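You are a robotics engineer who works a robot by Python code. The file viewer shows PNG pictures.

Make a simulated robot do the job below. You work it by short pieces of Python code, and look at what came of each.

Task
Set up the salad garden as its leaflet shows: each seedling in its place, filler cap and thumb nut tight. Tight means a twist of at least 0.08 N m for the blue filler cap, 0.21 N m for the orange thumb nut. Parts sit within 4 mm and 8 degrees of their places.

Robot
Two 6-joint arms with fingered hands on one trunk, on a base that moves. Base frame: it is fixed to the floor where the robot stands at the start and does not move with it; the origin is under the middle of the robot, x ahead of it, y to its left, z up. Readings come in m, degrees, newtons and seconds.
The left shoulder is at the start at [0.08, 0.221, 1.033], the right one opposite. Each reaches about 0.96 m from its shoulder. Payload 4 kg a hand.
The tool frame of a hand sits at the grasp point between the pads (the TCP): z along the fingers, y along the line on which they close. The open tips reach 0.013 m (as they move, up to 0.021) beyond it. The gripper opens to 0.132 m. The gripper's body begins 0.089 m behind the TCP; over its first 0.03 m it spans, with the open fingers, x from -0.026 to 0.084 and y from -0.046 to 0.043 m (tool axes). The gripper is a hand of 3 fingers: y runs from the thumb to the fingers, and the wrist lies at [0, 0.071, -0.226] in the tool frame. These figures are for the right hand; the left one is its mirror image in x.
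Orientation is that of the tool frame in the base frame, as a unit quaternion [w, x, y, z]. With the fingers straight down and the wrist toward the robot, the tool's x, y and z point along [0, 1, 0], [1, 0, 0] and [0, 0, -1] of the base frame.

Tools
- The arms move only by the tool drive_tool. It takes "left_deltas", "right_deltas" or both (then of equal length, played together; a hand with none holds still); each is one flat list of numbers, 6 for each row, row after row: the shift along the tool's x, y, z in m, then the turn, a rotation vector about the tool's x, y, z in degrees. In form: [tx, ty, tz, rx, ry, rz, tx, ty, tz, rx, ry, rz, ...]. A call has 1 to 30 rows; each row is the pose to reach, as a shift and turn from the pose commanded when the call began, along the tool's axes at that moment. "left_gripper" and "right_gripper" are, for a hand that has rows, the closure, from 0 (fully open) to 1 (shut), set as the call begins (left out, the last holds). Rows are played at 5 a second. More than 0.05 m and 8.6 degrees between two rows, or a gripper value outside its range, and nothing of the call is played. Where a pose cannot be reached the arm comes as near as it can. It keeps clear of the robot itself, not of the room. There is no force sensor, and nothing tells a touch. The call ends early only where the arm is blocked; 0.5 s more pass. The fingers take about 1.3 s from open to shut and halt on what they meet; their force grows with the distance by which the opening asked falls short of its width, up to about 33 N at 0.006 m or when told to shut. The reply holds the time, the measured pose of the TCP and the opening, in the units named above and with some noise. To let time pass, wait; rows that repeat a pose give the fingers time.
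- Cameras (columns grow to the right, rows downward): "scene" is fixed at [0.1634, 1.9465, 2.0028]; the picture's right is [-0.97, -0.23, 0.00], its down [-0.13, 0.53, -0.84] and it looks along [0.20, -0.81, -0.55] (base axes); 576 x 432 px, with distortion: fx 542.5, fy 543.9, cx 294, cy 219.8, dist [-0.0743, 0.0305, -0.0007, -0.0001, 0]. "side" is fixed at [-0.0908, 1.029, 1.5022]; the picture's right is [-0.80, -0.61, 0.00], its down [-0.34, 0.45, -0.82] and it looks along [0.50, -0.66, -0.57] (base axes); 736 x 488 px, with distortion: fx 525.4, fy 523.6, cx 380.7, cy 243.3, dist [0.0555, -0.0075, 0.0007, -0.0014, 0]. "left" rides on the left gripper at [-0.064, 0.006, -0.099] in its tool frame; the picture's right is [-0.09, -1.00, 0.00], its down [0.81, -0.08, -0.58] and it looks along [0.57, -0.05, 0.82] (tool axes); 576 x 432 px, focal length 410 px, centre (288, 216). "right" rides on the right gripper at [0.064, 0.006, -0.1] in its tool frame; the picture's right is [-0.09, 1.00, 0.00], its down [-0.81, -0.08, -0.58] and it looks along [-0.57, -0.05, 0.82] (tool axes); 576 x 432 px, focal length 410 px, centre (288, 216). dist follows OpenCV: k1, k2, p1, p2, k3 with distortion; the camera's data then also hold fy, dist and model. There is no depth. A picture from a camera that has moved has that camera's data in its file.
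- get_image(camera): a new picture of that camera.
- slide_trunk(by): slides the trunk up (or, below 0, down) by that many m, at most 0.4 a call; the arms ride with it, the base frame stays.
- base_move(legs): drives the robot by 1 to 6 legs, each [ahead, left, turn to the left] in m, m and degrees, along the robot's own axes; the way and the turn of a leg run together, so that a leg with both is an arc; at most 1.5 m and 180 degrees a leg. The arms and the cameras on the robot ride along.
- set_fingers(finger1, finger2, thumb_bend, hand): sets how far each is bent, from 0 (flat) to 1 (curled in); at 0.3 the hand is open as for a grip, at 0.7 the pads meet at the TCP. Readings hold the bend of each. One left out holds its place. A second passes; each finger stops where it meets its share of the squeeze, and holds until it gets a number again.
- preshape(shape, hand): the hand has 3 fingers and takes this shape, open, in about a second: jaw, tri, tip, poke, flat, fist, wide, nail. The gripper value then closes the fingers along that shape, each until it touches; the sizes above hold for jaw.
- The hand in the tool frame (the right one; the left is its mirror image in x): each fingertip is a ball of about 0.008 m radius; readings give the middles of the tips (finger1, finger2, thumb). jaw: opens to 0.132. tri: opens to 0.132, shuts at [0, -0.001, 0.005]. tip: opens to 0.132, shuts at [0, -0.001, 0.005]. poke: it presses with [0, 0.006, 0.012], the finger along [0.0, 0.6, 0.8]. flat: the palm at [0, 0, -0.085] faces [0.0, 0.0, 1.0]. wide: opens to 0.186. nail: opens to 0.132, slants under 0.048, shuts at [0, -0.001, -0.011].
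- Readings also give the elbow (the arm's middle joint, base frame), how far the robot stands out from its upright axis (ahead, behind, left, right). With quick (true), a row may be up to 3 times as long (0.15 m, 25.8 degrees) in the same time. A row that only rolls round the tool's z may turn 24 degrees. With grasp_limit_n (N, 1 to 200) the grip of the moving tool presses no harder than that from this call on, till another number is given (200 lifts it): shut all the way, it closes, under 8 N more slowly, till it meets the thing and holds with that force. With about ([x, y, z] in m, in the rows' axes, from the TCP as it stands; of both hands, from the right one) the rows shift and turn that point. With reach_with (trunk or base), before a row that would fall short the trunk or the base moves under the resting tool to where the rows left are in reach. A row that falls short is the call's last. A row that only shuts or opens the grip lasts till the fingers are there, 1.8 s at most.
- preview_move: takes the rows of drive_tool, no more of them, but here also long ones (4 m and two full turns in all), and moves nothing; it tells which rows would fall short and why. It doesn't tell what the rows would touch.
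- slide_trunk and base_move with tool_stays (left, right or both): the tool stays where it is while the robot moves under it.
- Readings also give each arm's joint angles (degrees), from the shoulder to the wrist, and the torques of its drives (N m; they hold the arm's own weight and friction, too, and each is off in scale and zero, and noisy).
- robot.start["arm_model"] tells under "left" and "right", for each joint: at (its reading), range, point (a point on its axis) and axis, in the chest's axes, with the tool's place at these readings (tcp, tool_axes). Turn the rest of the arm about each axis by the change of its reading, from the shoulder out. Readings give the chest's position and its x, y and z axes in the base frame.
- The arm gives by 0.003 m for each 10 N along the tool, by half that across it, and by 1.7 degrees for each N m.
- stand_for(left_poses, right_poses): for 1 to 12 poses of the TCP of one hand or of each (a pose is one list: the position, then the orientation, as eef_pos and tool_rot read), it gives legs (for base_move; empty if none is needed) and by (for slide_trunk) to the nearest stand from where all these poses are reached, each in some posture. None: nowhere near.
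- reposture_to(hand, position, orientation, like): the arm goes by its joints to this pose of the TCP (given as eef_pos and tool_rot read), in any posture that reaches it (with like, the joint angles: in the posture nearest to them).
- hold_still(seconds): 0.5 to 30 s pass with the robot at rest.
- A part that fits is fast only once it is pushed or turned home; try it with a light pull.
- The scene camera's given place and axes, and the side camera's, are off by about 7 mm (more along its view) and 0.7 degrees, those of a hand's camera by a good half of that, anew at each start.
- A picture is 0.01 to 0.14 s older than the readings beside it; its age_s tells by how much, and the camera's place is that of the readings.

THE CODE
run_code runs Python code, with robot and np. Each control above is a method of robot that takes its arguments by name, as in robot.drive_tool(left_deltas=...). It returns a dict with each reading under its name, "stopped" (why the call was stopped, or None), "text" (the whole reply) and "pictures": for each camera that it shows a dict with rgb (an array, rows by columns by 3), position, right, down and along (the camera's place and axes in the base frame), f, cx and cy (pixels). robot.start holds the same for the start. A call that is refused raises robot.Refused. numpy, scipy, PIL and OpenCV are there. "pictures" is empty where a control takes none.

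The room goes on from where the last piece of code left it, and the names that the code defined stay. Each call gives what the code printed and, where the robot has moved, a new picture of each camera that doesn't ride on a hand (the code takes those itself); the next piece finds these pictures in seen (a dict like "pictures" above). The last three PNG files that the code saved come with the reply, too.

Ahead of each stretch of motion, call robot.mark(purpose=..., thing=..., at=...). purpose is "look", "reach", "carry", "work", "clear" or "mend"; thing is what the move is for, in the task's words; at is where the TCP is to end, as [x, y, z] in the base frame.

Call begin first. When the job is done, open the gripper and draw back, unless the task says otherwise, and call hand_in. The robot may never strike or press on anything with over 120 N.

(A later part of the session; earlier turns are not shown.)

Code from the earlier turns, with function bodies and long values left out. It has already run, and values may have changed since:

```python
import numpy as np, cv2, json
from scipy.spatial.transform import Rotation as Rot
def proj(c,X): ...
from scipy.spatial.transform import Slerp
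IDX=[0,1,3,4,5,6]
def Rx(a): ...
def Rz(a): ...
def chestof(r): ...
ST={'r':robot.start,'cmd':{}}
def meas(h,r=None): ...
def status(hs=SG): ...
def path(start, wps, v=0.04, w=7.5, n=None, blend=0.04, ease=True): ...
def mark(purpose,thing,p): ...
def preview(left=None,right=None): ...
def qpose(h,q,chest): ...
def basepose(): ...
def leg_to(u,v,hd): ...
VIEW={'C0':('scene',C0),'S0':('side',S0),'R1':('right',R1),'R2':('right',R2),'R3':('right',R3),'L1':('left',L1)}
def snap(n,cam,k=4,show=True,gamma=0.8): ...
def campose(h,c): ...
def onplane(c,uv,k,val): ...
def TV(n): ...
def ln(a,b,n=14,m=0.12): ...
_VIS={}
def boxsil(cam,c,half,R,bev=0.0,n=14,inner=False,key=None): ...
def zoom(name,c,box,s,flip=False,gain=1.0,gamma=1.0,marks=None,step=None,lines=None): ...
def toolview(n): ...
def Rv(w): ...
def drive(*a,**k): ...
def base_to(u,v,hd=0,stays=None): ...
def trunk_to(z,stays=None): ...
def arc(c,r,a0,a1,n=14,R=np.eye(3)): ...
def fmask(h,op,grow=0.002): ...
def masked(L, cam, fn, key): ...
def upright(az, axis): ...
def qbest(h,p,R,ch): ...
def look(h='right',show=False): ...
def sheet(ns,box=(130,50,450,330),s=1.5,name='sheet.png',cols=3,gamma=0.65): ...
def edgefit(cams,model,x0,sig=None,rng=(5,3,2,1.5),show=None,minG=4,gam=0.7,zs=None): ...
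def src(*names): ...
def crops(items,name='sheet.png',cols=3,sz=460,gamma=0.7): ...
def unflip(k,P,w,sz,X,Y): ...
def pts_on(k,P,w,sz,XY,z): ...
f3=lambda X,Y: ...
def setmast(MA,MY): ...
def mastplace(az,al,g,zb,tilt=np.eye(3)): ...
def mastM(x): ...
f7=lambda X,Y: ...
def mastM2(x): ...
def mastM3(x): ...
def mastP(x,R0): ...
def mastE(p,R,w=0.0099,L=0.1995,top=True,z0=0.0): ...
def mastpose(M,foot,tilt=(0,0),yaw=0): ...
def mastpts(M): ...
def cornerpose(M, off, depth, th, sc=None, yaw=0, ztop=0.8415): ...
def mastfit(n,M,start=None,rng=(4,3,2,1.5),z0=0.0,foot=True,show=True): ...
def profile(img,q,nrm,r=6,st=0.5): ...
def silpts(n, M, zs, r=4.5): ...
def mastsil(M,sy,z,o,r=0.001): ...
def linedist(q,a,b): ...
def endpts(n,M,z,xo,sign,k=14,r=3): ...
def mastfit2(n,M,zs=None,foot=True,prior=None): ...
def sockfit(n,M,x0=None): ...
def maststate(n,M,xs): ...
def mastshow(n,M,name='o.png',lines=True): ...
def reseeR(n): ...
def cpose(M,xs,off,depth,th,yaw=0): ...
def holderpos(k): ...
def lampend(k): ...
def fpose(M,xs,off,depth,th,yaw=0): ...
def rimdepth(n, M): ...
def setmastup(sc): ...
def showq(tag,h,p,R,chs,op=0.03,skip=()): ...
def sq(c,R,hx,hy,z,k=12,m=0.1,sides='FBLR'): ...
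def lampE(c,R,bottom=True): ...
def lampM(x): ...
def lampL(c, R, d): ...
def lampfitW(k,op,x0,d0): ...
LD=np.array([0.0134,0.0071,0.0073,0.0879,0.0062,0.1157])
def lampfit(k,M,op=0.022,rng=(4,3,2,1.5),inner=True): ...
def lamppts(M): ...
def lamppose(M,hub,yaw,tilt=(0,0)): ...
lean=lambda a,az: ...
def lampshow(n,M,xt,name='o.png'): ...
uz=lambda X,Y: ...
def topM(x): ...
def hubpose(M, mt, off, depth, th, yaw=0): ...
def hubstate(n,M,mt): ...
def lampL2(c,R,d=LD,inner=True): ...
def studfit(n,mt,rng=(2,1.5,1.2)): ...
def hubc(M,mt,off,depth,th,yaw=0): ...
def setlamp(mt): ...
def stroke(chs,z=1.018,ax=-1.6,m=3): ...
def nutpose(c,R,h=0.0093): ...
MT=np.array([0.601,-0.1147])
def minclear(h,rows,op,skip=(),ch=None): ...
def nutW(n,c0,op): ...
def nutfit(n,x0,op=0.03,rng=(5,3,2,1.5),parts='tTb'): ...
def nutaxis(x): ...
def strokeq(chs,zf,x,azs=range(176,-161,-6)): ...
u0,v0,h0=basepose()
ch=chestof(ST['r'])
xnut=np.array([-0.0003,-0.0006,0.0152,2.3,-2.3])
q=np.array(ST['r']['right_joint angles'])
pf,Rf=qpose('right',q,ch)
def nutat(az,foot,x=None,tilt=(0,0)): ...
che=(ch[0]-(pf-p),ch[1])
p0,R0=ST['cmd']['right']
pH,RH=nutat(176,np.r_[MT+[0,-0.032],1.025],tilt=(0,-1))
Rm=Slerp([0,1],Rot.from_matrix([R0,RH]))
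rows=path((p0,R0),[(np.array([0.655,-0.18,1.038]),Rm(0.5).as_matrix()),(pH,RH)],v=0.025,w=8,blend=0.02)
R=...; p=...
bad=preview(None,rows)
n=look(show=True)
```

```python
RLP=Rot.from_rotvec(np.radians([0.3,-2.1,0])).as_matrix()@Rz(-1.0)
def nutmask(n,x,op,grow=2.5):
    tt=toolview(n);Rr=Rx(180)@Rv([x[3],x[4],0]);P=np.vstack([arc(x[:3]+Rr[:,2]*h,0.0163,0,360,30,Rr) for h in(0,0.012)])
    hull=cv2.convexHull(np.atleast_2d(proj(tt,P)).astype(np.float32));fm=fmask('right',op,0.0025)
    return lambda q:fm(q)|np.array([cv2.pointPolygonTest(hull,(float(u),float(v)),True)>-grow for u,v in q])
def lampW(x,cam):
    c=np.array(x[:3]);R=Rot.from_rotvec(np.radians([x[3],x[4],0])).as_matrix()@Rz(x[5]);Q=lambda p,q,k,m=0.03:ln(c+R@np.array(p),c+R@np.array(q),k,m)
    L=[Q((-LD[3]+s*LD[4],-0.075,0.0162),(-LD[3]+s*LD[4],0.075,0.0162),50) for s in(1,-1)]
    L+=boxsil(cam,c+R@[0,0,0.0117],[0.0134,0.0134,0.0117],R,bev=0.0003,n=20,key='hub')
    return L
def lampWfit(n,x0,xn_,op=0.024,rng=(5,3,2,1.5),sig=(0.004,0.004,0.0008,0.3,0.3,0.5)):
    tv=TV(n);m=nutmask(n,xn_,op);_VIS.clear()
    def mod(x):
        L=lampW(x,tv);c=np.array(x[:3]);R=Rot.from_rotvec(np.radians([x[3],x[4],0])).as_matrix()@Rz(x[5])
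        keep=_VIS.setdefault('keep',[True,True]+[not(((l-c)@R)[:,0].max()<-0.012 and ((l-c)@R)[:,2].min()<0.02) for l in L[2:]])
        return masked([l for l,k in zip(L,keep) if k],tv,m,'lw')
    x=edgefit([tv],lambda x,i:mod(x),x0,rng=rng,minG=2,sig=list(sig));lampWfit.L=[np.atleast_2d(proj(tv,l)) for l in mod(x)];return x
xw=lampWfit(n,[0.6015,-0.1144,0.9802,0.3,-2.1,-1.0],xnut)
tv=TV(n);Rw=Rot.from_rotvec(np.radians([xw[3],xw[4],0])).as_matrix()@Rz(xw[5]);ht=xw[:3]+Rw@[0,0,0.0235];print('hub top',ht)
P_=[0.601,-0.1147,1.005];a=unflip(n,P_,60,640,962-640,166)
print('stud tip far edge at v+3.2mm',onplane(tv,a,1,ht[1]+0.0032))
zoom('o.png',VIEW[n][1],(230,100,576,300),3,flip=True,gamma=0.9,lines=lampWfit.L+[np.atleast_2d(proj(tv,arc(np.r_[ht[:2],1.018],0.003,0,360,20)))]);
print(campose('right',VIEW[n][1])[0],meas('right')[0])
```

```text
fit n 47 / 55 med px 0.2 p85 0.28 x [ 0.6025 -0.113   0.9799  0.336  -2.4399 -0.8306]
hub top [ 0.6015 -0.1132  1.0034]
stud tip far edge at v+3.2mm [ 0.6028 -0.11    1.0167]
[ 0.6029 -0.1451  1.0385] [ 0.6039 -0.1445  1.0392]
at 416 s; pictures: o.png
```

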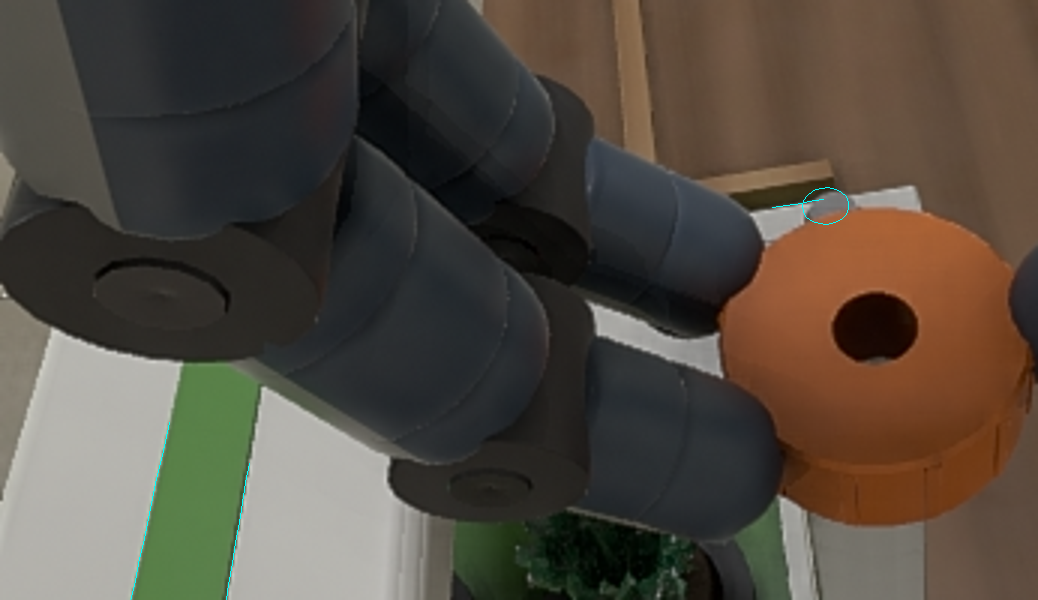

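```python
cn=onplane(tv,unflip(n,P_,60,640,1107-640,153),2,1.0039);print('hub far corner ->',cn-Rw@[0.0133,0.0133,0])
STP=np.array([0.6024,-0.1132,1.0168]);n_st=n
reseeR(n);p0,R0=ST['cmd']['right'];pt,Rt=nutat(176,STP+[0,0,0.0035],tilt=(0.2,-1))
rows=[(p0+(pt-p0)*np.array([s,s,z]),Rt) for s,z in((0.12,0),(0.4,0.15),(0.7,0.45),(0.92,0.8),(1,1))];print((pt-p0)*1000,preview(None,rows))
drive(right=rows);status(['right']);n=look(show=True)
snap('S63','side',show=False);crops([('S63',[0.60,-0.115,1.015],20),(n,[0.601,-0.1147,1.005],75)],'a.png',cols=2,sz=640,gamma=0.9)
```

```text
hub far corner -> [ 0.602  -0.1132  1.0032]
[-0.8111 30.9721 -3.0688] []
right p [ 0.6014 -0.1136  1.0356] err mm [-0.7  0.5  0.1] rot [-0.2  0.1  0.1] open 0.0237 q [-10.2, 21.0, 0.0, 77.5, -8.6, -60.8, -162.5]
t 417.0 stopped None chest [-0.0507  0.001   1.5873]
at 417 s; pictures: scene, side, last.png, a.png
```

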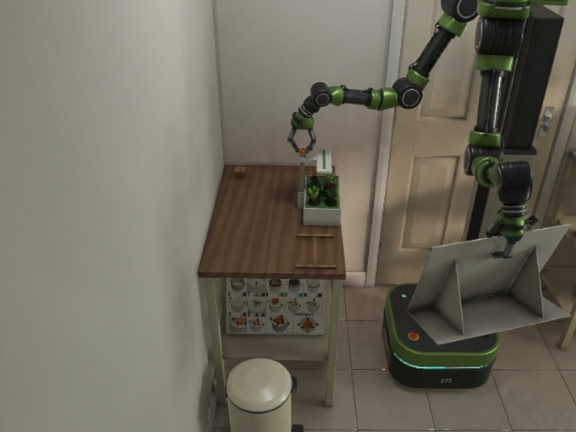

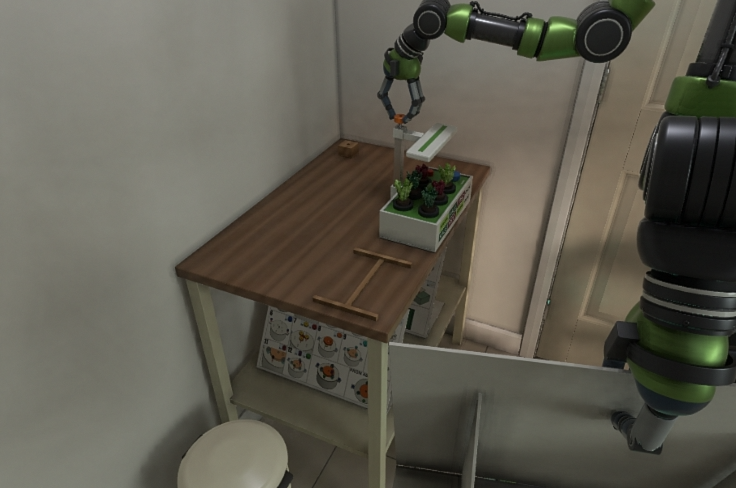

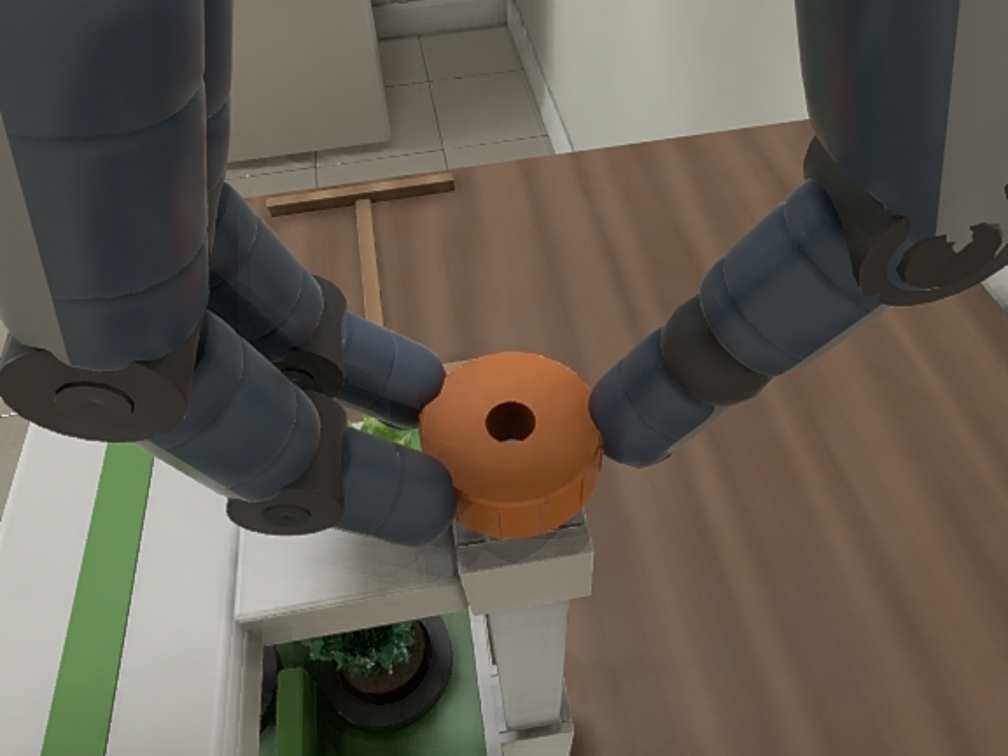

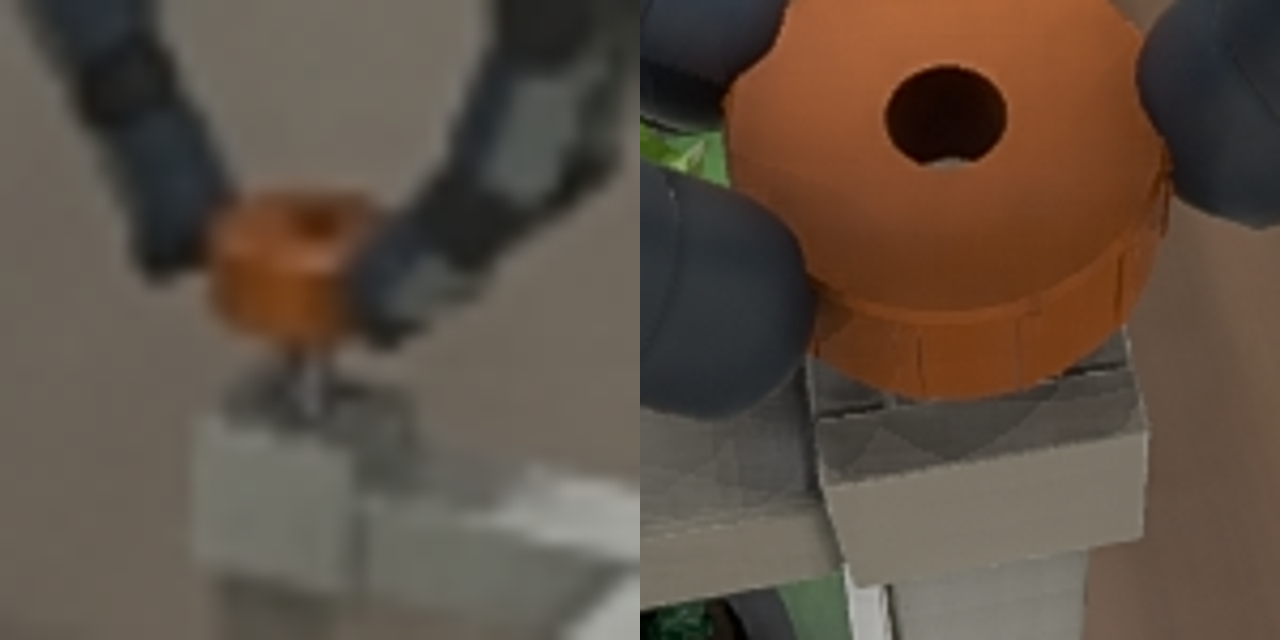

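```python
def hubW(x,cam,stripe=True):
    c=np.array(x[:3]);R=Rot.from_rotvec(np.radians([x[3],x[4],0])).as_matrix()@Rz(x[5]);Q=lambda p,q,k=22,m=0.05:ln(c+R@np.array(p),c+R@np.array(q),k,m)
    o=_VIS.setdefault('o',R.T@(cam['position']-c));a=0.0133;h=0.0235;L=[]
    for (p,q,nrm) in(((a,-a),(a,a),(1,0)),((-a,-a),(a,-a),(0,-1)),((-a,a),(a,a),(0,1)),((-a,-a),(-a,a),(-1,0))):
        L.append(Q((*p,h),(*q,h)))
        if o[:2]@nrm>a+0.01 and nrm[0]>=0: L.append(Q((*p,0),(*q,0)))
    if stripe:L+=[Q((-LD[3]+s*LD[4],-0.075,0.0162),(-LD[3]+s*LD[4],0.075,0.0162),40) for s in(1,-1)]
    return L
def hubfit(n,x0,xn_,op=0.024,rng=(5,3,2,1.5),sig=(0.004,0.004,0.0008,0.3,0.3,0.5),stripe=True):
    tv=TV(n);m=nutmask(n,xn_,op);_VIS.clear();mod=lambda x:masked(hubW(x,tv,stripe),tv,m,'lw')
    x=edgefit([tv],lambda x,i:mod(x),x0,rng=rng,minG=1.5,sig=list(sig));hubfit.L=[np.atleast_2d(proj(tv,l)) for l in mod(x)];return x
def nutoff(n,xw,xn_):
    p,R=campose('right',VIEW[n][1]);Rw=Rot.from_rotvec(np.radians([xw[3],xw[4],0])).as_matrix()@Rz(xw[5]);ht=xw[:3]+Rw@[0,0,0.0235];f=p+R@xn_[:3]
    ax=np.array([-0.017,-0.003,1.]);d=f-ht;d=d-ax*d[2]*np.array([1,1,0]);print('nut foot from the stud axis, above the hub, mm',(d*1000).round(1),'tilt',np.degrees((-R@nutaxis(xn_))[:2]).round(1));return d,ht
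xw=hubfit(n,[0.6030,-0.1132,0.9800,0.3,-2.1,-1.0],xnut);d,ht=nutoff(n,xw,xnut)
zoom('o.png',VIEW[n][1],(200,60,400,240),5,flip=True,gamma=0.9,lines=hubfit.L+[np.atleast_2d(proj(toolview(n),arc(xnut[:3]+(Rx(180)@Rv([*xnut[3:],0]))[:,2]*h,r_,0,360,40,Rx(180)@Rv([*xnut[3:],0])))) for h,r_ in((0,0.016),(0.012,0.016),(0.012,0.0041),(0,0.0041))]);
xw2_=hubfit(n,xw,xnut,stripe=False,sig=(0.004,0.004,0.003,0.1,0.1,0.5));nutoff(n,xw2_,xnut);
```

```text
fit n 89 / 112 med px 0.21 p85 0.45 x [ 0.6019 -0.1138  0.9794 -0.9086 -1.9401 -0.4229]
nut foot from the stud axis, above the hub, mm [ 0.4  0.1 17.9] tilt [-0.7  0.1]
fit n 56 / 56 med px 0.22 p85 0.49 x [ 0.6019 -0.1137  0.9791 -0.9627 -1.9342 -0.7214]
nut foot from the stud axis, above the hub, mm [ 0.3  0.  18.1] tilt [-0.7  0.1]
at 417 s; pictures: o.png
```

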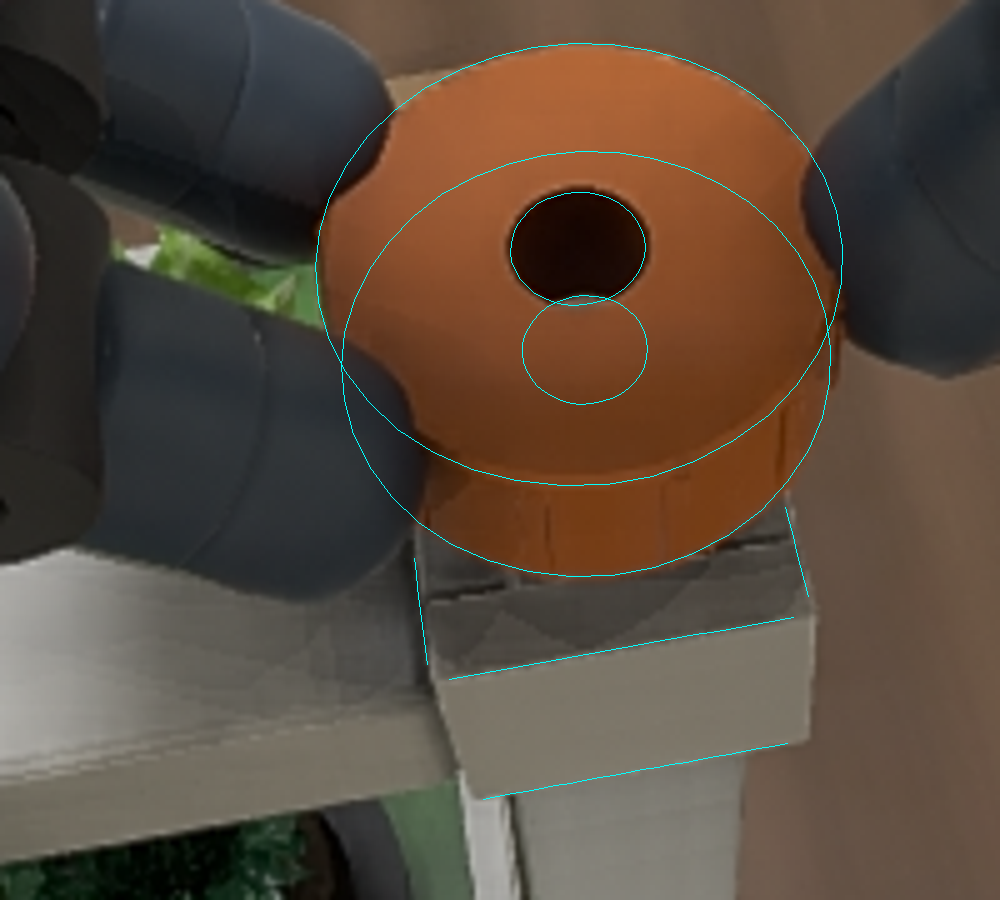

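```python
ch=chestof(ST['r']);q=np.array(ST['r']['right_joint angles']);p,R=campose('right',VIEW[n][1]);pf,Rf=qpose('right',q,ch);print('fk-reading',(pf-p)*1000)
MT=ht[:2].copy()
for dz in(0,0.004,0.007,0.011):
    o=[]
    for zf in(1.004,1.008,1.012,1.016):
        Q=[qbest('right',*nutat(az,np.r_[MT,zf],tilt=(0,-1)),(ch[0]-(pf-p)*0.5-[0,0,dz],ch[1])) for az in range(176,-161,-6)]
        o.append(None if any(q is None for q in Q) else (round(min(q[5] for q in Q),1).item(),round(min(q[3] for q in Q)),round(Q[0][6]),round(Q[-1][6])))
    print(dz,o)
T1=np.array(ST['r']['right_joint torques']);n_n0=n
mark('work','thumb nut',np.r_[MT,1.02])
trunk_to(ST['r']['chest position'][2]-0.007);status(['right']);print(T1,ST['r']['right_joint torques']);n=look(show=True)
xw=hubfit(n,xw,xnut);d,ht=nutoff(n,xw,xnut);xx,pw,zw=nutfit(n,xnut)
sheet([n_n0,n],box=(200,90,380,260),s=3,cols=2,gamma=0.8)
```

```text
fk-reading [-1.3317 -0.5583  0.649 ]
0 [None, (-111.6, 19, -162, 167), (-112.8, 23, -162, 167), (-114.0, 26, -162, 167)]
0.004 [(-111.6, 19, -162, 167), (-112.8, 23, -162, 167), (-114.0, 26, -162, 167), (-115.2, 28, -162, 167)]
0.007 [(-112.5, 22, -162, 167), (-113.7, 25, -162, 167), (-114.9, 27, -162, 167), (-116.1, 29, -162, 167)]
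0.011 [(-113.7, 25, -162, 167), (-114.9, 27, -162, 167), (-116.1, 29, -162, 167), (-117.2, 31, -162, 167)]
trunk 1.5791 None
right p [ 0.6028 -0.1129  1.0264] err mm [ 0.5  0.5 -1. ] rot [ 0.1 -0.   0. ] open 0.0237 q [-10.2, 21.1, 0.0, 77.4, -8.6, -60.7, -162.5]
t 417.7 stopped None chest [-0.0511  0.0017  1.5791]
[-1.12 18.12  1.5   8.36 -0.48  0.87 -0.08] [-1.27, 18.18, 1.9, 7.78, -0.32, 0.58, -0.12]
fit n 83 / 105 med px 0.18 p85 0.43 x [ 0.6023 -0.1137  0.9793 -0.9903 -2.0028 -0.2478]
nut foot from the stud axis, above the hub, mm [ 0.7  0.4 10.3] tilt [-0.8  0.1]
fit n 109 / 134 med px 0.31 p85 0.8 x [ 0.0006 -0.0003  0.014   0.4077 -5.2649]
nut [ 0.0006 -0.0003  0.014   0.4077 -5.2649] foot [ 0.6017 -0.1139  1.0143] tilt [1.3 3. ] tips r,h [(np.float64(22.5), np.float64(8.4)), (np.float64(21.0), np.float64(10.1)), (np.float64(22.2), np.float64(10.1))]
at 418 s; pictures: scene, side, last.png, sheet.png
```

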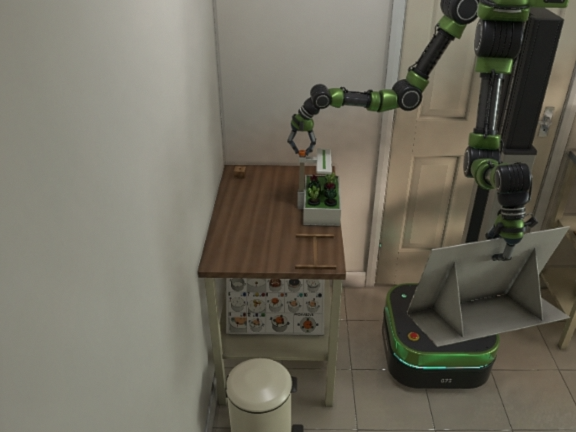

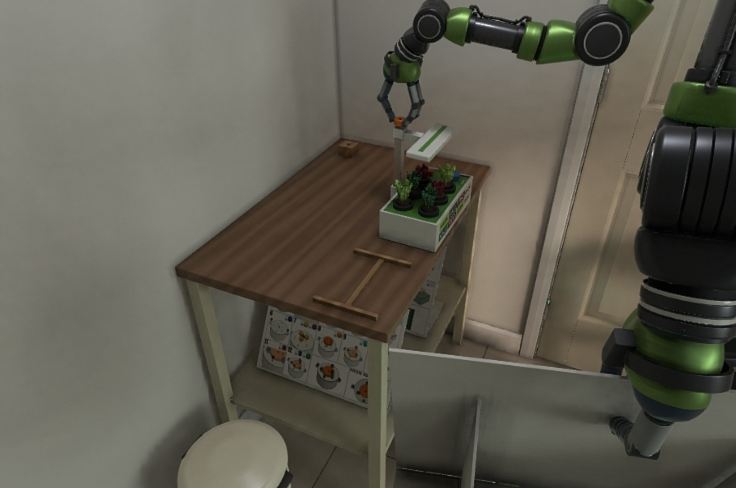

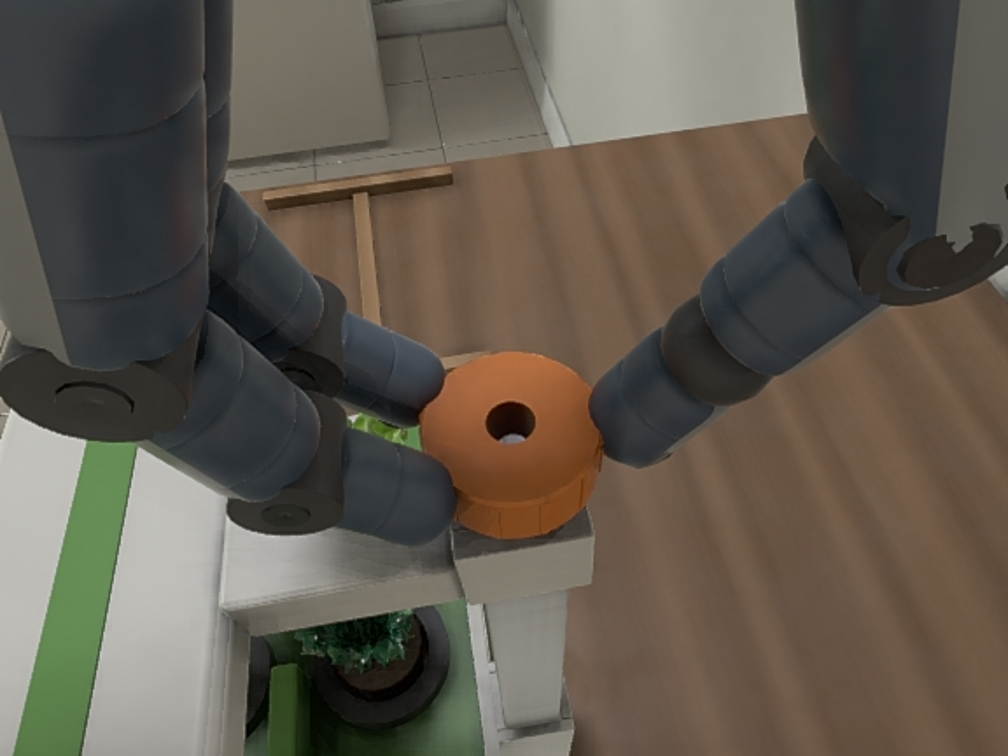

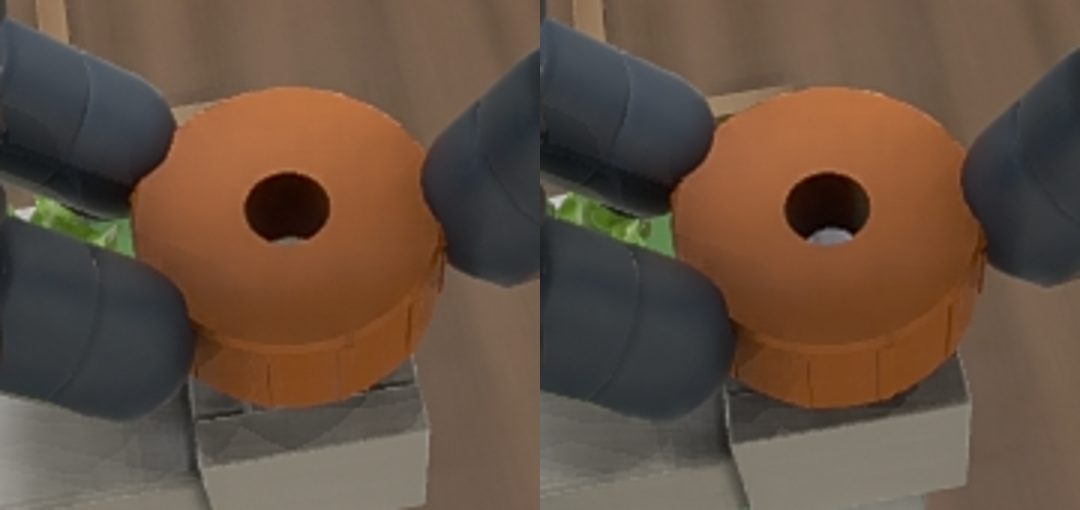

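```python
reseeR(n);p0,R0=ST['cmd']['right'];n_n1=n;T1=np.array(ST['r']['right_joint torques'])
drive(right=[(p0+[-0.0003,-0.0002,-0.002],R0),(p0+[-0.0004,-0.0003,-0.004],R0),(p0+[-0.0004,-0.0003,-0.005],R0)]);status(['right']);print(T1,ST['r']['right_joint torques']);n=look(show=True)
xw=hubfit(n,xw,xnut);d,ht=nutoff(n,xw,xnut)
sheet([n_n1,n],box=(200,90,380,260),s=3,cols=2,gamma=0.8)
```

```text
right p [ 0.6016 -0.115   1.0241] err mm [ 0.2 -0.9  0.8] rot [ 0.2 -0.1  0. ] open 0.0234 q [-10.1, 21.0, 0.0, 76.9, -8.5, -60.1, -162.5]
t 418.5 stopped None chest [-0.0508  0.0017  1.5794]
[-1.27 18.18  1.9   7.78 -0.32  0.58 -0.12] [-1.75, 17.23, 1.98, 7.23, -0.31, 0.64, -0.03]
fit n 65 / 87 med px 0.21 p85 0.47 x [ 0.6022 -0.1137  0.9796 -0.8301 -2.0086 -0.1589]
nut foot from the stud axis, above the hub, mm [ 0.5 -0.4  6.9] tilt [-0.8  0. ]
at 418 s; pictures: scene, side, last.png, sheet.png
```

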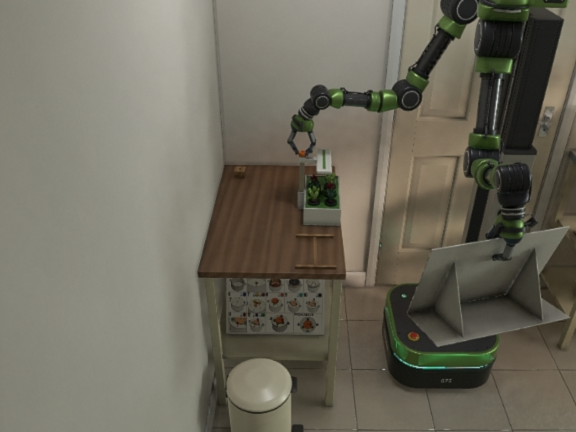

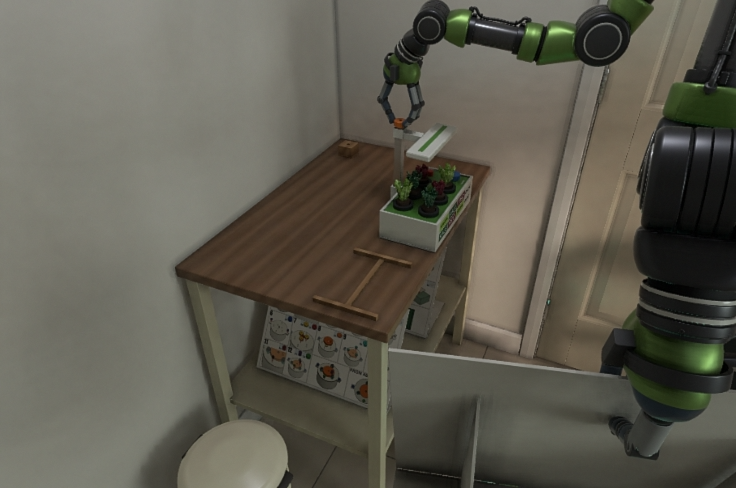

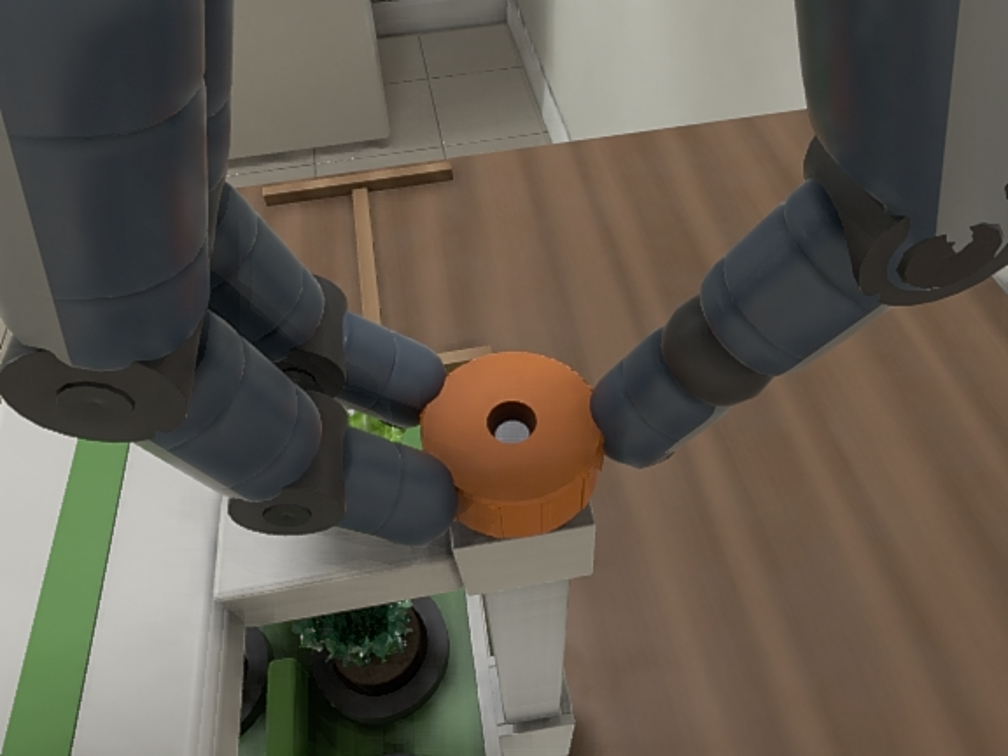

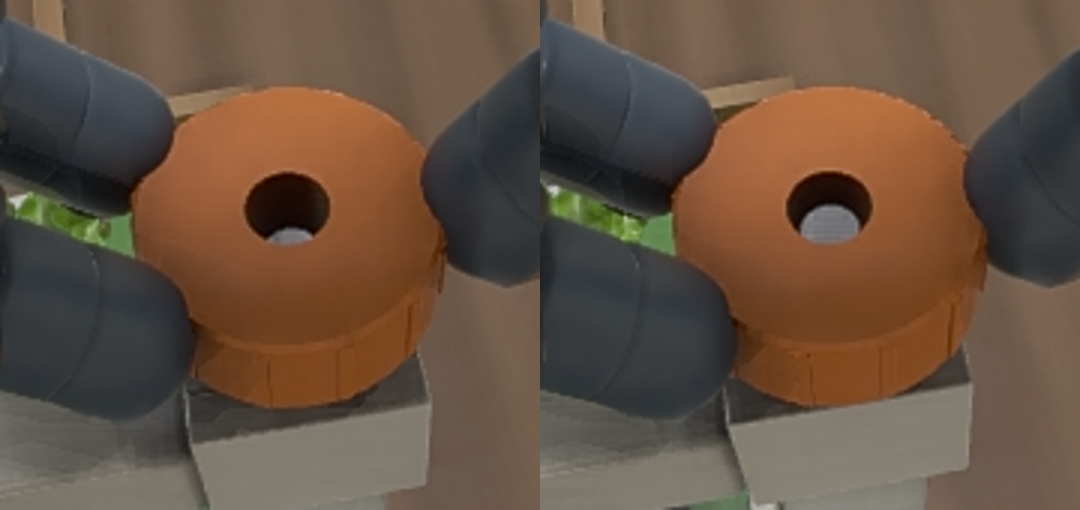

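```python
p0,R0=ST['cmd']['right'];n_n2=n;T1=np.array(ST['r']['right_joint torques'])
drive(right=[(p0+[0,0.0002,-0.0015],R0),(p0+[0,0.0003,-0.0028],R0)]);status(['right']);print(T1,ST['r']['right_joint torques']);n=look(show=True)
xw=hubfit(n,xw,xnut);d,ht=nutoff(n,xw,xnut)
sheet([n_n2,n],box=(200,90,380,260),s=3,cols=2,gamma=0.8)
```

```text
right p [ 0.6026 -0.1146  1.0245] err mm [ 1.3 -0.8  4. ] rot [-0.  -0.2 -0.3] open 0.0236 q [-10.1, 21.1, 0.0, 76.4, -8.9, -59.7, -161.9]
t 419.4 stopped None chest [-0.0519  0.0015  1.5799]
[-1.75 17.23  1.98  7.23 -0.31  0.64 -0.03] [-0.93, 12.83, 1.78, 5.84, -0.28, 0.18, -0.14]
fit n 57 / 80 med px 0.15 p85 0.36 x [ 0.6037 -0.1144  0.9792 -0.9865 -2.4126 -0.199 ]
nut foot from the stud axis, above the hub, mm [ 0.6 -0.2  5.3] tilt [-1.1  0.1]
at 419 s; pictures: scene, side, last.png, sheet.png
```

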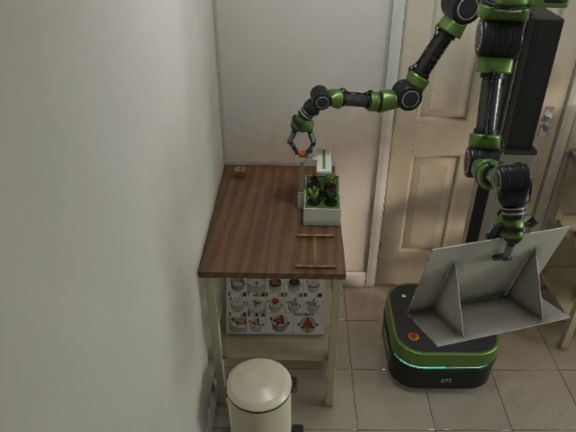

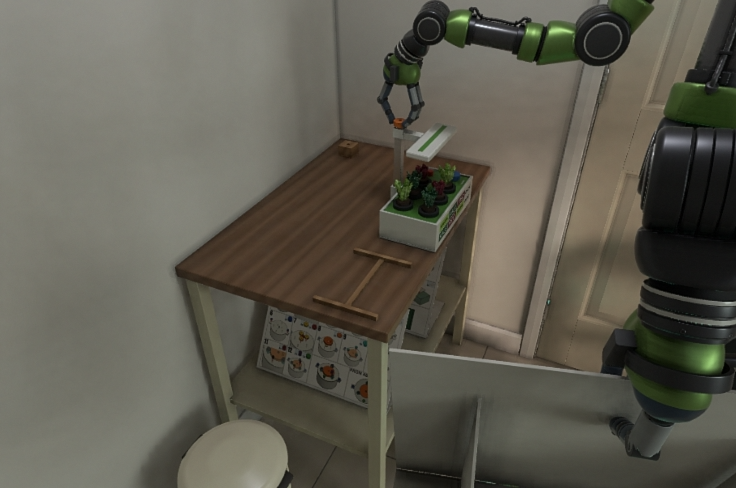

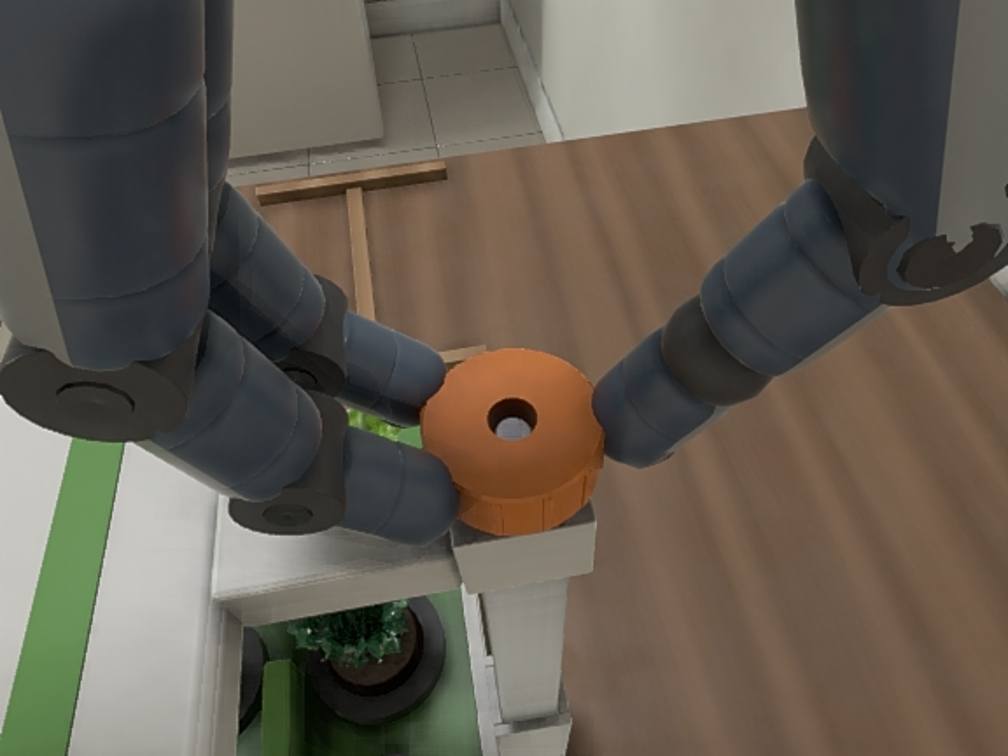

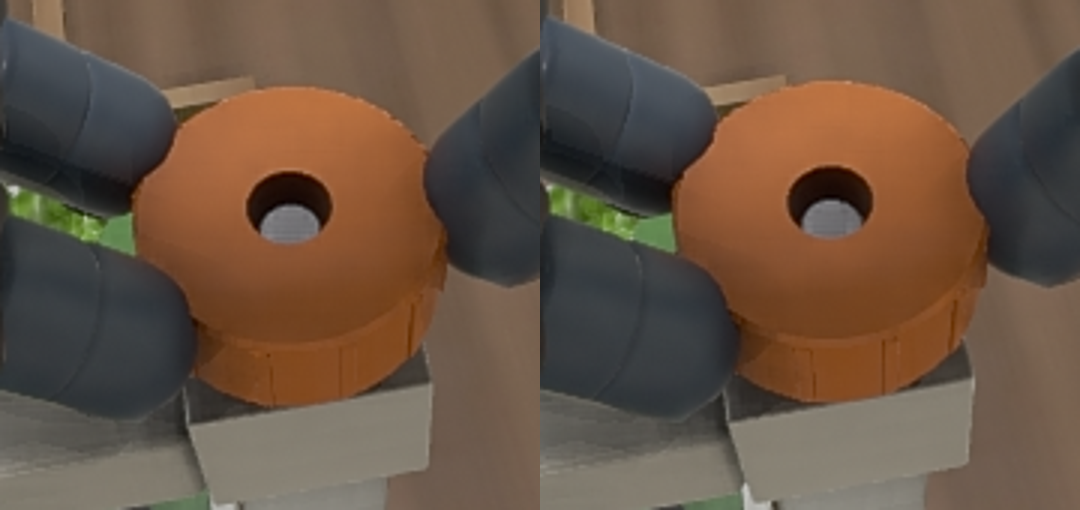

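```python
src('turnrows','drive','preview','now','meas','reseeR','nutat','gori','flowrot','hubfit','nutoff','look','G','grip','status','mark','trunk_to','base_to')
print(status())
```

```text
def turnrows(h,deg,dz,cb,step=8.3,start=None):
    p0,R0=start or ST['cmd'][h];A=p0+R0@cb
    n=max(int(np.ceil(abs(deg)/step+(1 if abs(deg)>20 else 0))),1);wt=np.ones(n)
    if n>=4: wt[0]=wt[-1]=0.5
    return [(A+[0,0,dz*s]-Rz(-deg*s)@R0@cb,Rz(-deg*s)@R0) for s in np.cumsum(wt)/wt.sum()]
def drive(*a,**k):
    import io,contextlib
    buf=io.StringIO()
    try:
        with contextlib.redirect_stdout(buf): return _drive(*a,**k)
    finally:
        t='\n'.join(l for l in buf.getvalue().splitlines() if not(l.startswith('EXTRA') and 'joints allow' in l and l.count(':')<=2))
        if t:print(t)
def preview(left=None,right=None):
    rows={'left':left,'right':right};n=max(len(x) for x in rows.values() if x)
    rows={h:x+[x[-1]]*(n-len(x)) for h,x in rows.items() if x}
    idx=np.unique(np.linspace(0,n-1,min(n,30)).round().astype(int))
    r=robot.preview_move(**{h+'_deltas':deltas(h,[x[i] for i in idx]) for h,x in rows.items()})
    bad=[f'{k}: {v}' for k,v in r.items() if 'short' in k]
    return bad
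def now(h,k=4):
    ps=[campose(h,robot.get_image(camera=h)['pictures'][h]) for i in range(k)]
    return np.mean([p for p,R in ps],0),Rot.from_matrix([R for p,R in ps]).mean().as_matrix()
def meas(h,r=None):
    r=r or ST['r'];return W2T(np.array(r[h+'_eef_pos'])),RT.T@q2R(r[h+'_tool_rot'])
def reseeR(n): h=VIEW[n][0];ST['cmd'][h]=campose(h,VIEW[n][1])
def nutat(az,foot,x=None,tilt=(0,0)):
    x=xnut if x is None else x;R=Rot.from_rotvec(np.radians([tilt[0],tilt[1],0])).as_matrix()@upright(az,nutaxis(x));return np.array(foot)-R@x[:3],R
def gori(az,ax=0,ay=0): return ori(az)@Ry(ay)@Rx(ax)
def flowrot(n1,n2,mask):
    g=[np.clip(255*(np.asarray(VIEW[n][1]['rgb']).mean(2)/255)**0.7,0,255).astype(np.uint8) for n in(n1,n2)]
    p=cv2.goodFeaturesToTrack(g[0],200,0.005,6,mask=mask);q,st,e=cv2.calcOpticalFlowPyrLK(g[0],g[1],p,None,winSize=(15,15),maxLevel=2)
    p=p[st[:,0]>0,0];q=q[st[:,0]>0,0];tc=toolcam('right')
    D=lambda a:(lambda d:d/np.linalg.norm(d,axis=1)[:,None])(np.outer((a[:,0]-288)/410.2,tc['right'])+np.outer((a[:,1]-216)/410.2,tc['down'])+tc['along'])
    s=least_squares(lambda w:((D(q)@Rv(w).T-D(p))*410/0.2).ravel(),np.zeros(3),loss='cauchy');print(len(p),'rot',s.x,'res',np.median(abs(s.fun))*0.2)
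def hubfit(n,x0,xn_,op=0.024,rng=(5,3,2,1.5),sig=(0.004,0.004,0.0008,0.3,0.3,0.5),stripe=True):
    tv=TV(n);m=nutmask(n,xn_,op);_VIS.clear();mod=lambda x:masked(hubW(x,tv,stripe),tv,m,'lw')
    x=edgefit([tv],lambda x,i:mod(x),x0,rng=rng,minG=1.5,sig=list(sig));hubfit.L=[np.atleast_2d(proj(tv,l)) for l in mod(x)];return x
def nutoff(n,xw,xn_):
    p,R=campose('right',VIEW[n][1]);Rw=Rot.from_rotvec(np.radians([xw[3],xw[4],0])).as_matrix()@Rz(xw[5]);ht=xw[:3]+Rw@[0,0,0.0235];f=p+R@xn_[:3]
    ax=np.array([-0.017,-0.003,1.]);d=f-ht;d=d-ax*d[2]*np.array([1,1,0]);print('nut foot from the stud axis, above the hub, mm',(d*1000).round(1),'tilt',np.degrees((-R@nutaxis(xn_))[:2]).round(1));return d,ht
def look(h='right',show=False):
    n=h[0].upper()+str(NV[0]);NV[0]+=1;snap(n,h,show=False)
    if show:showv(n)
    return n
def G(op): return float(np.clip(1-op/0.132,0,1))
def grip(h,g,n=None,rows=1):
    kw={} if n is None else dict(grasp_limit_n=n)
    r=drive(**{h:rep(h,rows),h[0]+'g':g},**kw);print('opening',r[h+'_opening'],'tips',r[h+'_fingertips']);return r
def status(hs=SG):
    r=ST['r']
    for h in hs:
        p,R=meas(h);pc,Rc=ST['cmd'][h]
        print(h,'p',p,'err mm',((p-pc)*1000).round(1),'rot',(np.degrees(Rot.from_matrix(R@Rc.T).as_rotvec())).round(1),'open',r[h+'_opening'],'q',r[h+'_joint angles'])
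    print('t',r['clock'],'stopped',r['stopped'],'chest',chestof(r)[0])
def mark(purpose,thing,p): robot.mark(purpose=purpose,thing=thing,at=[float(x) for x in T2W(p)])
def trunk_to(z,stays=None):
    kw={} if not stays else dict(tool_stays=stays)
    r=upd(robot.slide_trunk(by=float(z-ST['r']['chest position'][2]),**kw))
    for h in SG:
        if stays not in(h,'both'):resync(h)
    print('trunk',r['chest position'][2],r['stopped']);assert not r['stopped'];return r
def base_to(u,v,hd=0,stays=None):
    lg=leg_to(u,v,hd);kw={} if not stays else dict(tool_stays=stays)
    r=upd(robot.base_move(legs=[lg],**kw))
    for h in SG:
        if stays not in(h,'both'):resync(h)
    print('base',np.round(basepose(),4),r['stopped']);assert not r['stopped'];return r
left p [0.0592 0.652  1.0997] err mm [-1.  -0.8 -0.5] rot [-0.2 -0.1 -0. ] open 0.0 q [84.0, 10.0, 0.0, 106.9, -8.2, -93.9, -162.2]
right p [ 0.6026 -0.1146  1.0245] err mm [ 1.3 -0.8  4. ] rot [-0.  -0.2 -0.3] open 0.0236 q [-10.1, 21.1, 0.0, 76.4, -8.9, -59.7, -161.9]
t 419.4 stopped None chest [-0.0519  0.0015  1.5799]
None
at 419 s; pictures: none, as the robot has not moved
```

```python
src('_drive','deltas','nutaxis','upright','ori','nutfit','check','minclear','qbest','showq','chest_at','chestof','resync','resee','rep','path','jpath')
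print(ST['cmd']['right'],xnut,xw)
n=look('right',True)
```

```text
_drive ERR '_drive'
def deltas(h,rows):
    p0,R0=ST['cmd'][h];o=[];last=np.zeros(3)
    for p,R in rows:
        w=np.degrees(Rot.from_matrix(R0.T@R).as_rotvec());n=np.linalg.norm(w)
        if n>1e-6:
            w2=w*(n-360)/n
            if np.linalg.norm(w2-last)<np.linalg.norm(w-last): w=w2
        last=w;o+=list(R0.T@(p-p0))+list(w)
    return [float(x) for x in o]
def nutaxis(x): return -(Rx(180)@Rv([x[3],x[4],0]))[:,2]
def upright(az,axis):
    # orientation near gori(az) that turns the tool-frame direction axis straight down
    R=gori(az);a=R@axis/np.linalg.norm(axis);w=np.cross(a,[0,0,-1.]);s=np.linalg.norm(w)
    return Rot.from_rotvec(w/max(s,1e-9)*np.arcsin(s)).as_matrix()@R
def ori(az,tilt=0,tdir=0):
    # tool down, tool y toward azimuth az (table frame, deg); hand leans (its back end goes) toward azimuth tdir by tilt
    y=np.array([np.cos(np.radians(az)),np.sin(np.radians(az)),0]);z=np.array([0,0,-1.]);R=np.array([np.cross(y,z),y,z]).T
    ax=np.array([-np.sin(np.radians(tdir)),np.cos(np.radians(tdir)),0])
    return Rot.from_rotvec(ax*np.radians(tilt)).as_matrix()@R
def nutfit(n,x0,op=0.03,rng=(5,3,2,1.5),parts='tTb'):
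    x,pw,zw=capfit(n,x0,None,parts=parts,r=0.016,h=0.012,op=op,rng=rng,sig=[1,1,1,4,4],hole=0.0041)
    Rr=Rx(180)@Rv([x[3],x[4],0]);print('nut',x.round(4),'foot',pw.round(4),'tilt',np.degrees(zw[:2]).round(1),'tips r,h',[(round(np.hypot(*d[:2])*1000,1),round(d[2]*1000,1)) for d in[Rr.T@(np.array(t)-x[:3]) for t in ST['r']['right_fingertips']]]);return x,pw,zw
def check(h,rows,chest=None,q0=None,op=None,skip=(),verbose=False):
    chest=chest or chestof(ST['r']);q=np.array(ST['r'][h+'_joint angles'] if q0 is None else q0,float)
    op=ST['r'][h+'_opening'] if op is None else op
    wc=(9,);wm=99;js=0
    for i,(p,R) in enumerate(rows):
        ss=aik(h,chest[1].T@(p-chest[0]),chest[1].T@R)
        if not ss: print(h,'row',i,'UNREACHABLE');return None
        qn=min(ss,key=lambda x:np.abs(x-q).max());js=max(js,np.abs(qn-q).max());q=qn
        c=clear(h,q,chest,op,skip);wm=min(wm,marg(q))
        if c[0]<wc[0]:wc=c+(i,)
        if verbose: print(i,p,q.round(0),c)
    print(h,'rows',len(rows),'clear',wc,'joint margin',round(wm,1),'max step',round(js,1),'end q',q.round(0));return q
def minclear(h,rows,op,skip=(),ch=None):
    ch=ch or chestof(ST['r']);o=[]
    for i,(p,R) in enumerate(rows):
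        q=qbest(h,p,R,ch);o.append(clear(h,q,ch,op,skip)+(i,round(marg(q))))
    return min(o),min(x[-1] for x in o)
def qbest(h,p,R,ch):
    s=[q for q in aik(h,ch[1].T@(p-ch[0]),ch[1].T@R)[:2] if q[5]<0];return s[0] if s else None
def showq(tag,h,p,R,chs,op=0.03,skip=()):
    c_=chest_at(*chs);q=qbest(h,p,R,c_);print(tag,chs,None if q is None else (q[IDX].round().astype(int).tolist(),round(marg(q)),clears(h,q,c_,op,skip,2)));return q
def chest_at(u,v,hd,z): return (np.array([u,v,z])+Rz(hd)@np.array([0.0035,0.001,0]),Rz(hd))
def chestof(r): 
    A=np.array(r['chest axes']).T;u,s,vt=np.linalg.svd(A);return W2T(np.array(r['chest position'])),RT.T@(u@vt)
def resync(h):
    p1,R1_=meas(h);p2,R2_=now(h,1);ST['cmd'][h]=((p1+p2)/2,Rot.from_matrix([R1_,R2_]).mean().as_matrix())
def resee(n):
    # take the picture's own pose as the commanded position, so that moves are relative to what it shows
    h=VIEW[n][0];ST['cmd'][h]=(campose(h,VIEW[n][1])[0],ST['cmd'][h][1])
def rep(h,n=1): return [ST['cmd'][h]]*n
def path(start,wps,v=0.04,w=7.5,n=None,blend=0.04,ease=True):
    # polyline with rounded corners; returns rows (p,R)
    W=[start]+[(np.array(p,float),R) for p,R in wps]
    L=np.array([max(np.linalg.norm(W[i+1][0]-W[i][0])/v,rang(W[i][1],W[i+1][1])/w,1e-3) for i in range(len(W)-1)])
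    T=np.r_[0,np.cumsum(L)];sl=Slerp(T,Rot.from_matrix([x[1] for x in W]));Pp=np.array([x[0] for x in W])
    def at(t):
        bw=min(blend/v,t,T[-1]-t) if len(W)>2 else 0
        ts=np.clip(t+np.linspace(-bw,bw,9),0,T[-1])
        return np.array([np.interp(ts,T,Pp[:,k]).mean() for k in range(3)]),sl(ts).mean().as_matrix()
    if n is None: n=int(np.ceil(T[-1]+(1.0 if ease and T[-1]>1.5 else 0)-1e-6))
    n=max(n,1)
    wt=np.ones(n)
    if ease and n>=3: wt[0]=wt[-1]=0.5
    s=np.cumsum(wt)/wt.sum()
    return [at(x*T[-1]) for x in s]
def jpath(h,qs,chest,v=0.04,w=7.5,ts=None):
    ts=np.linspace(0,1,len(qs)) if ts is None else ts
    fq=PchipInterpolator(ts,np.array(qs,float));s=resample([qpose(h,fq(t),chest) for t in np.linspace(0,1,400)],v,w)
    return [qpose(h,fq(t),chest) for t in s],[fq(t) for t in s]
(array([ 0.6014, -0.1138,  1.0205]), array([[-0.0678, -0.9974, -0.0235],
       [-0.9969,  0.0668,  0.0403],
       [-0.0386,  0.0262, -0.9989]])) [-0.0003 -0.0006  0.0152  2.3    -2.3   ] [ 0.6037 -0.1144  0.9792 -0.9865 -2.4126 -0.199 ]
at 419 s; pictures: last.png
```

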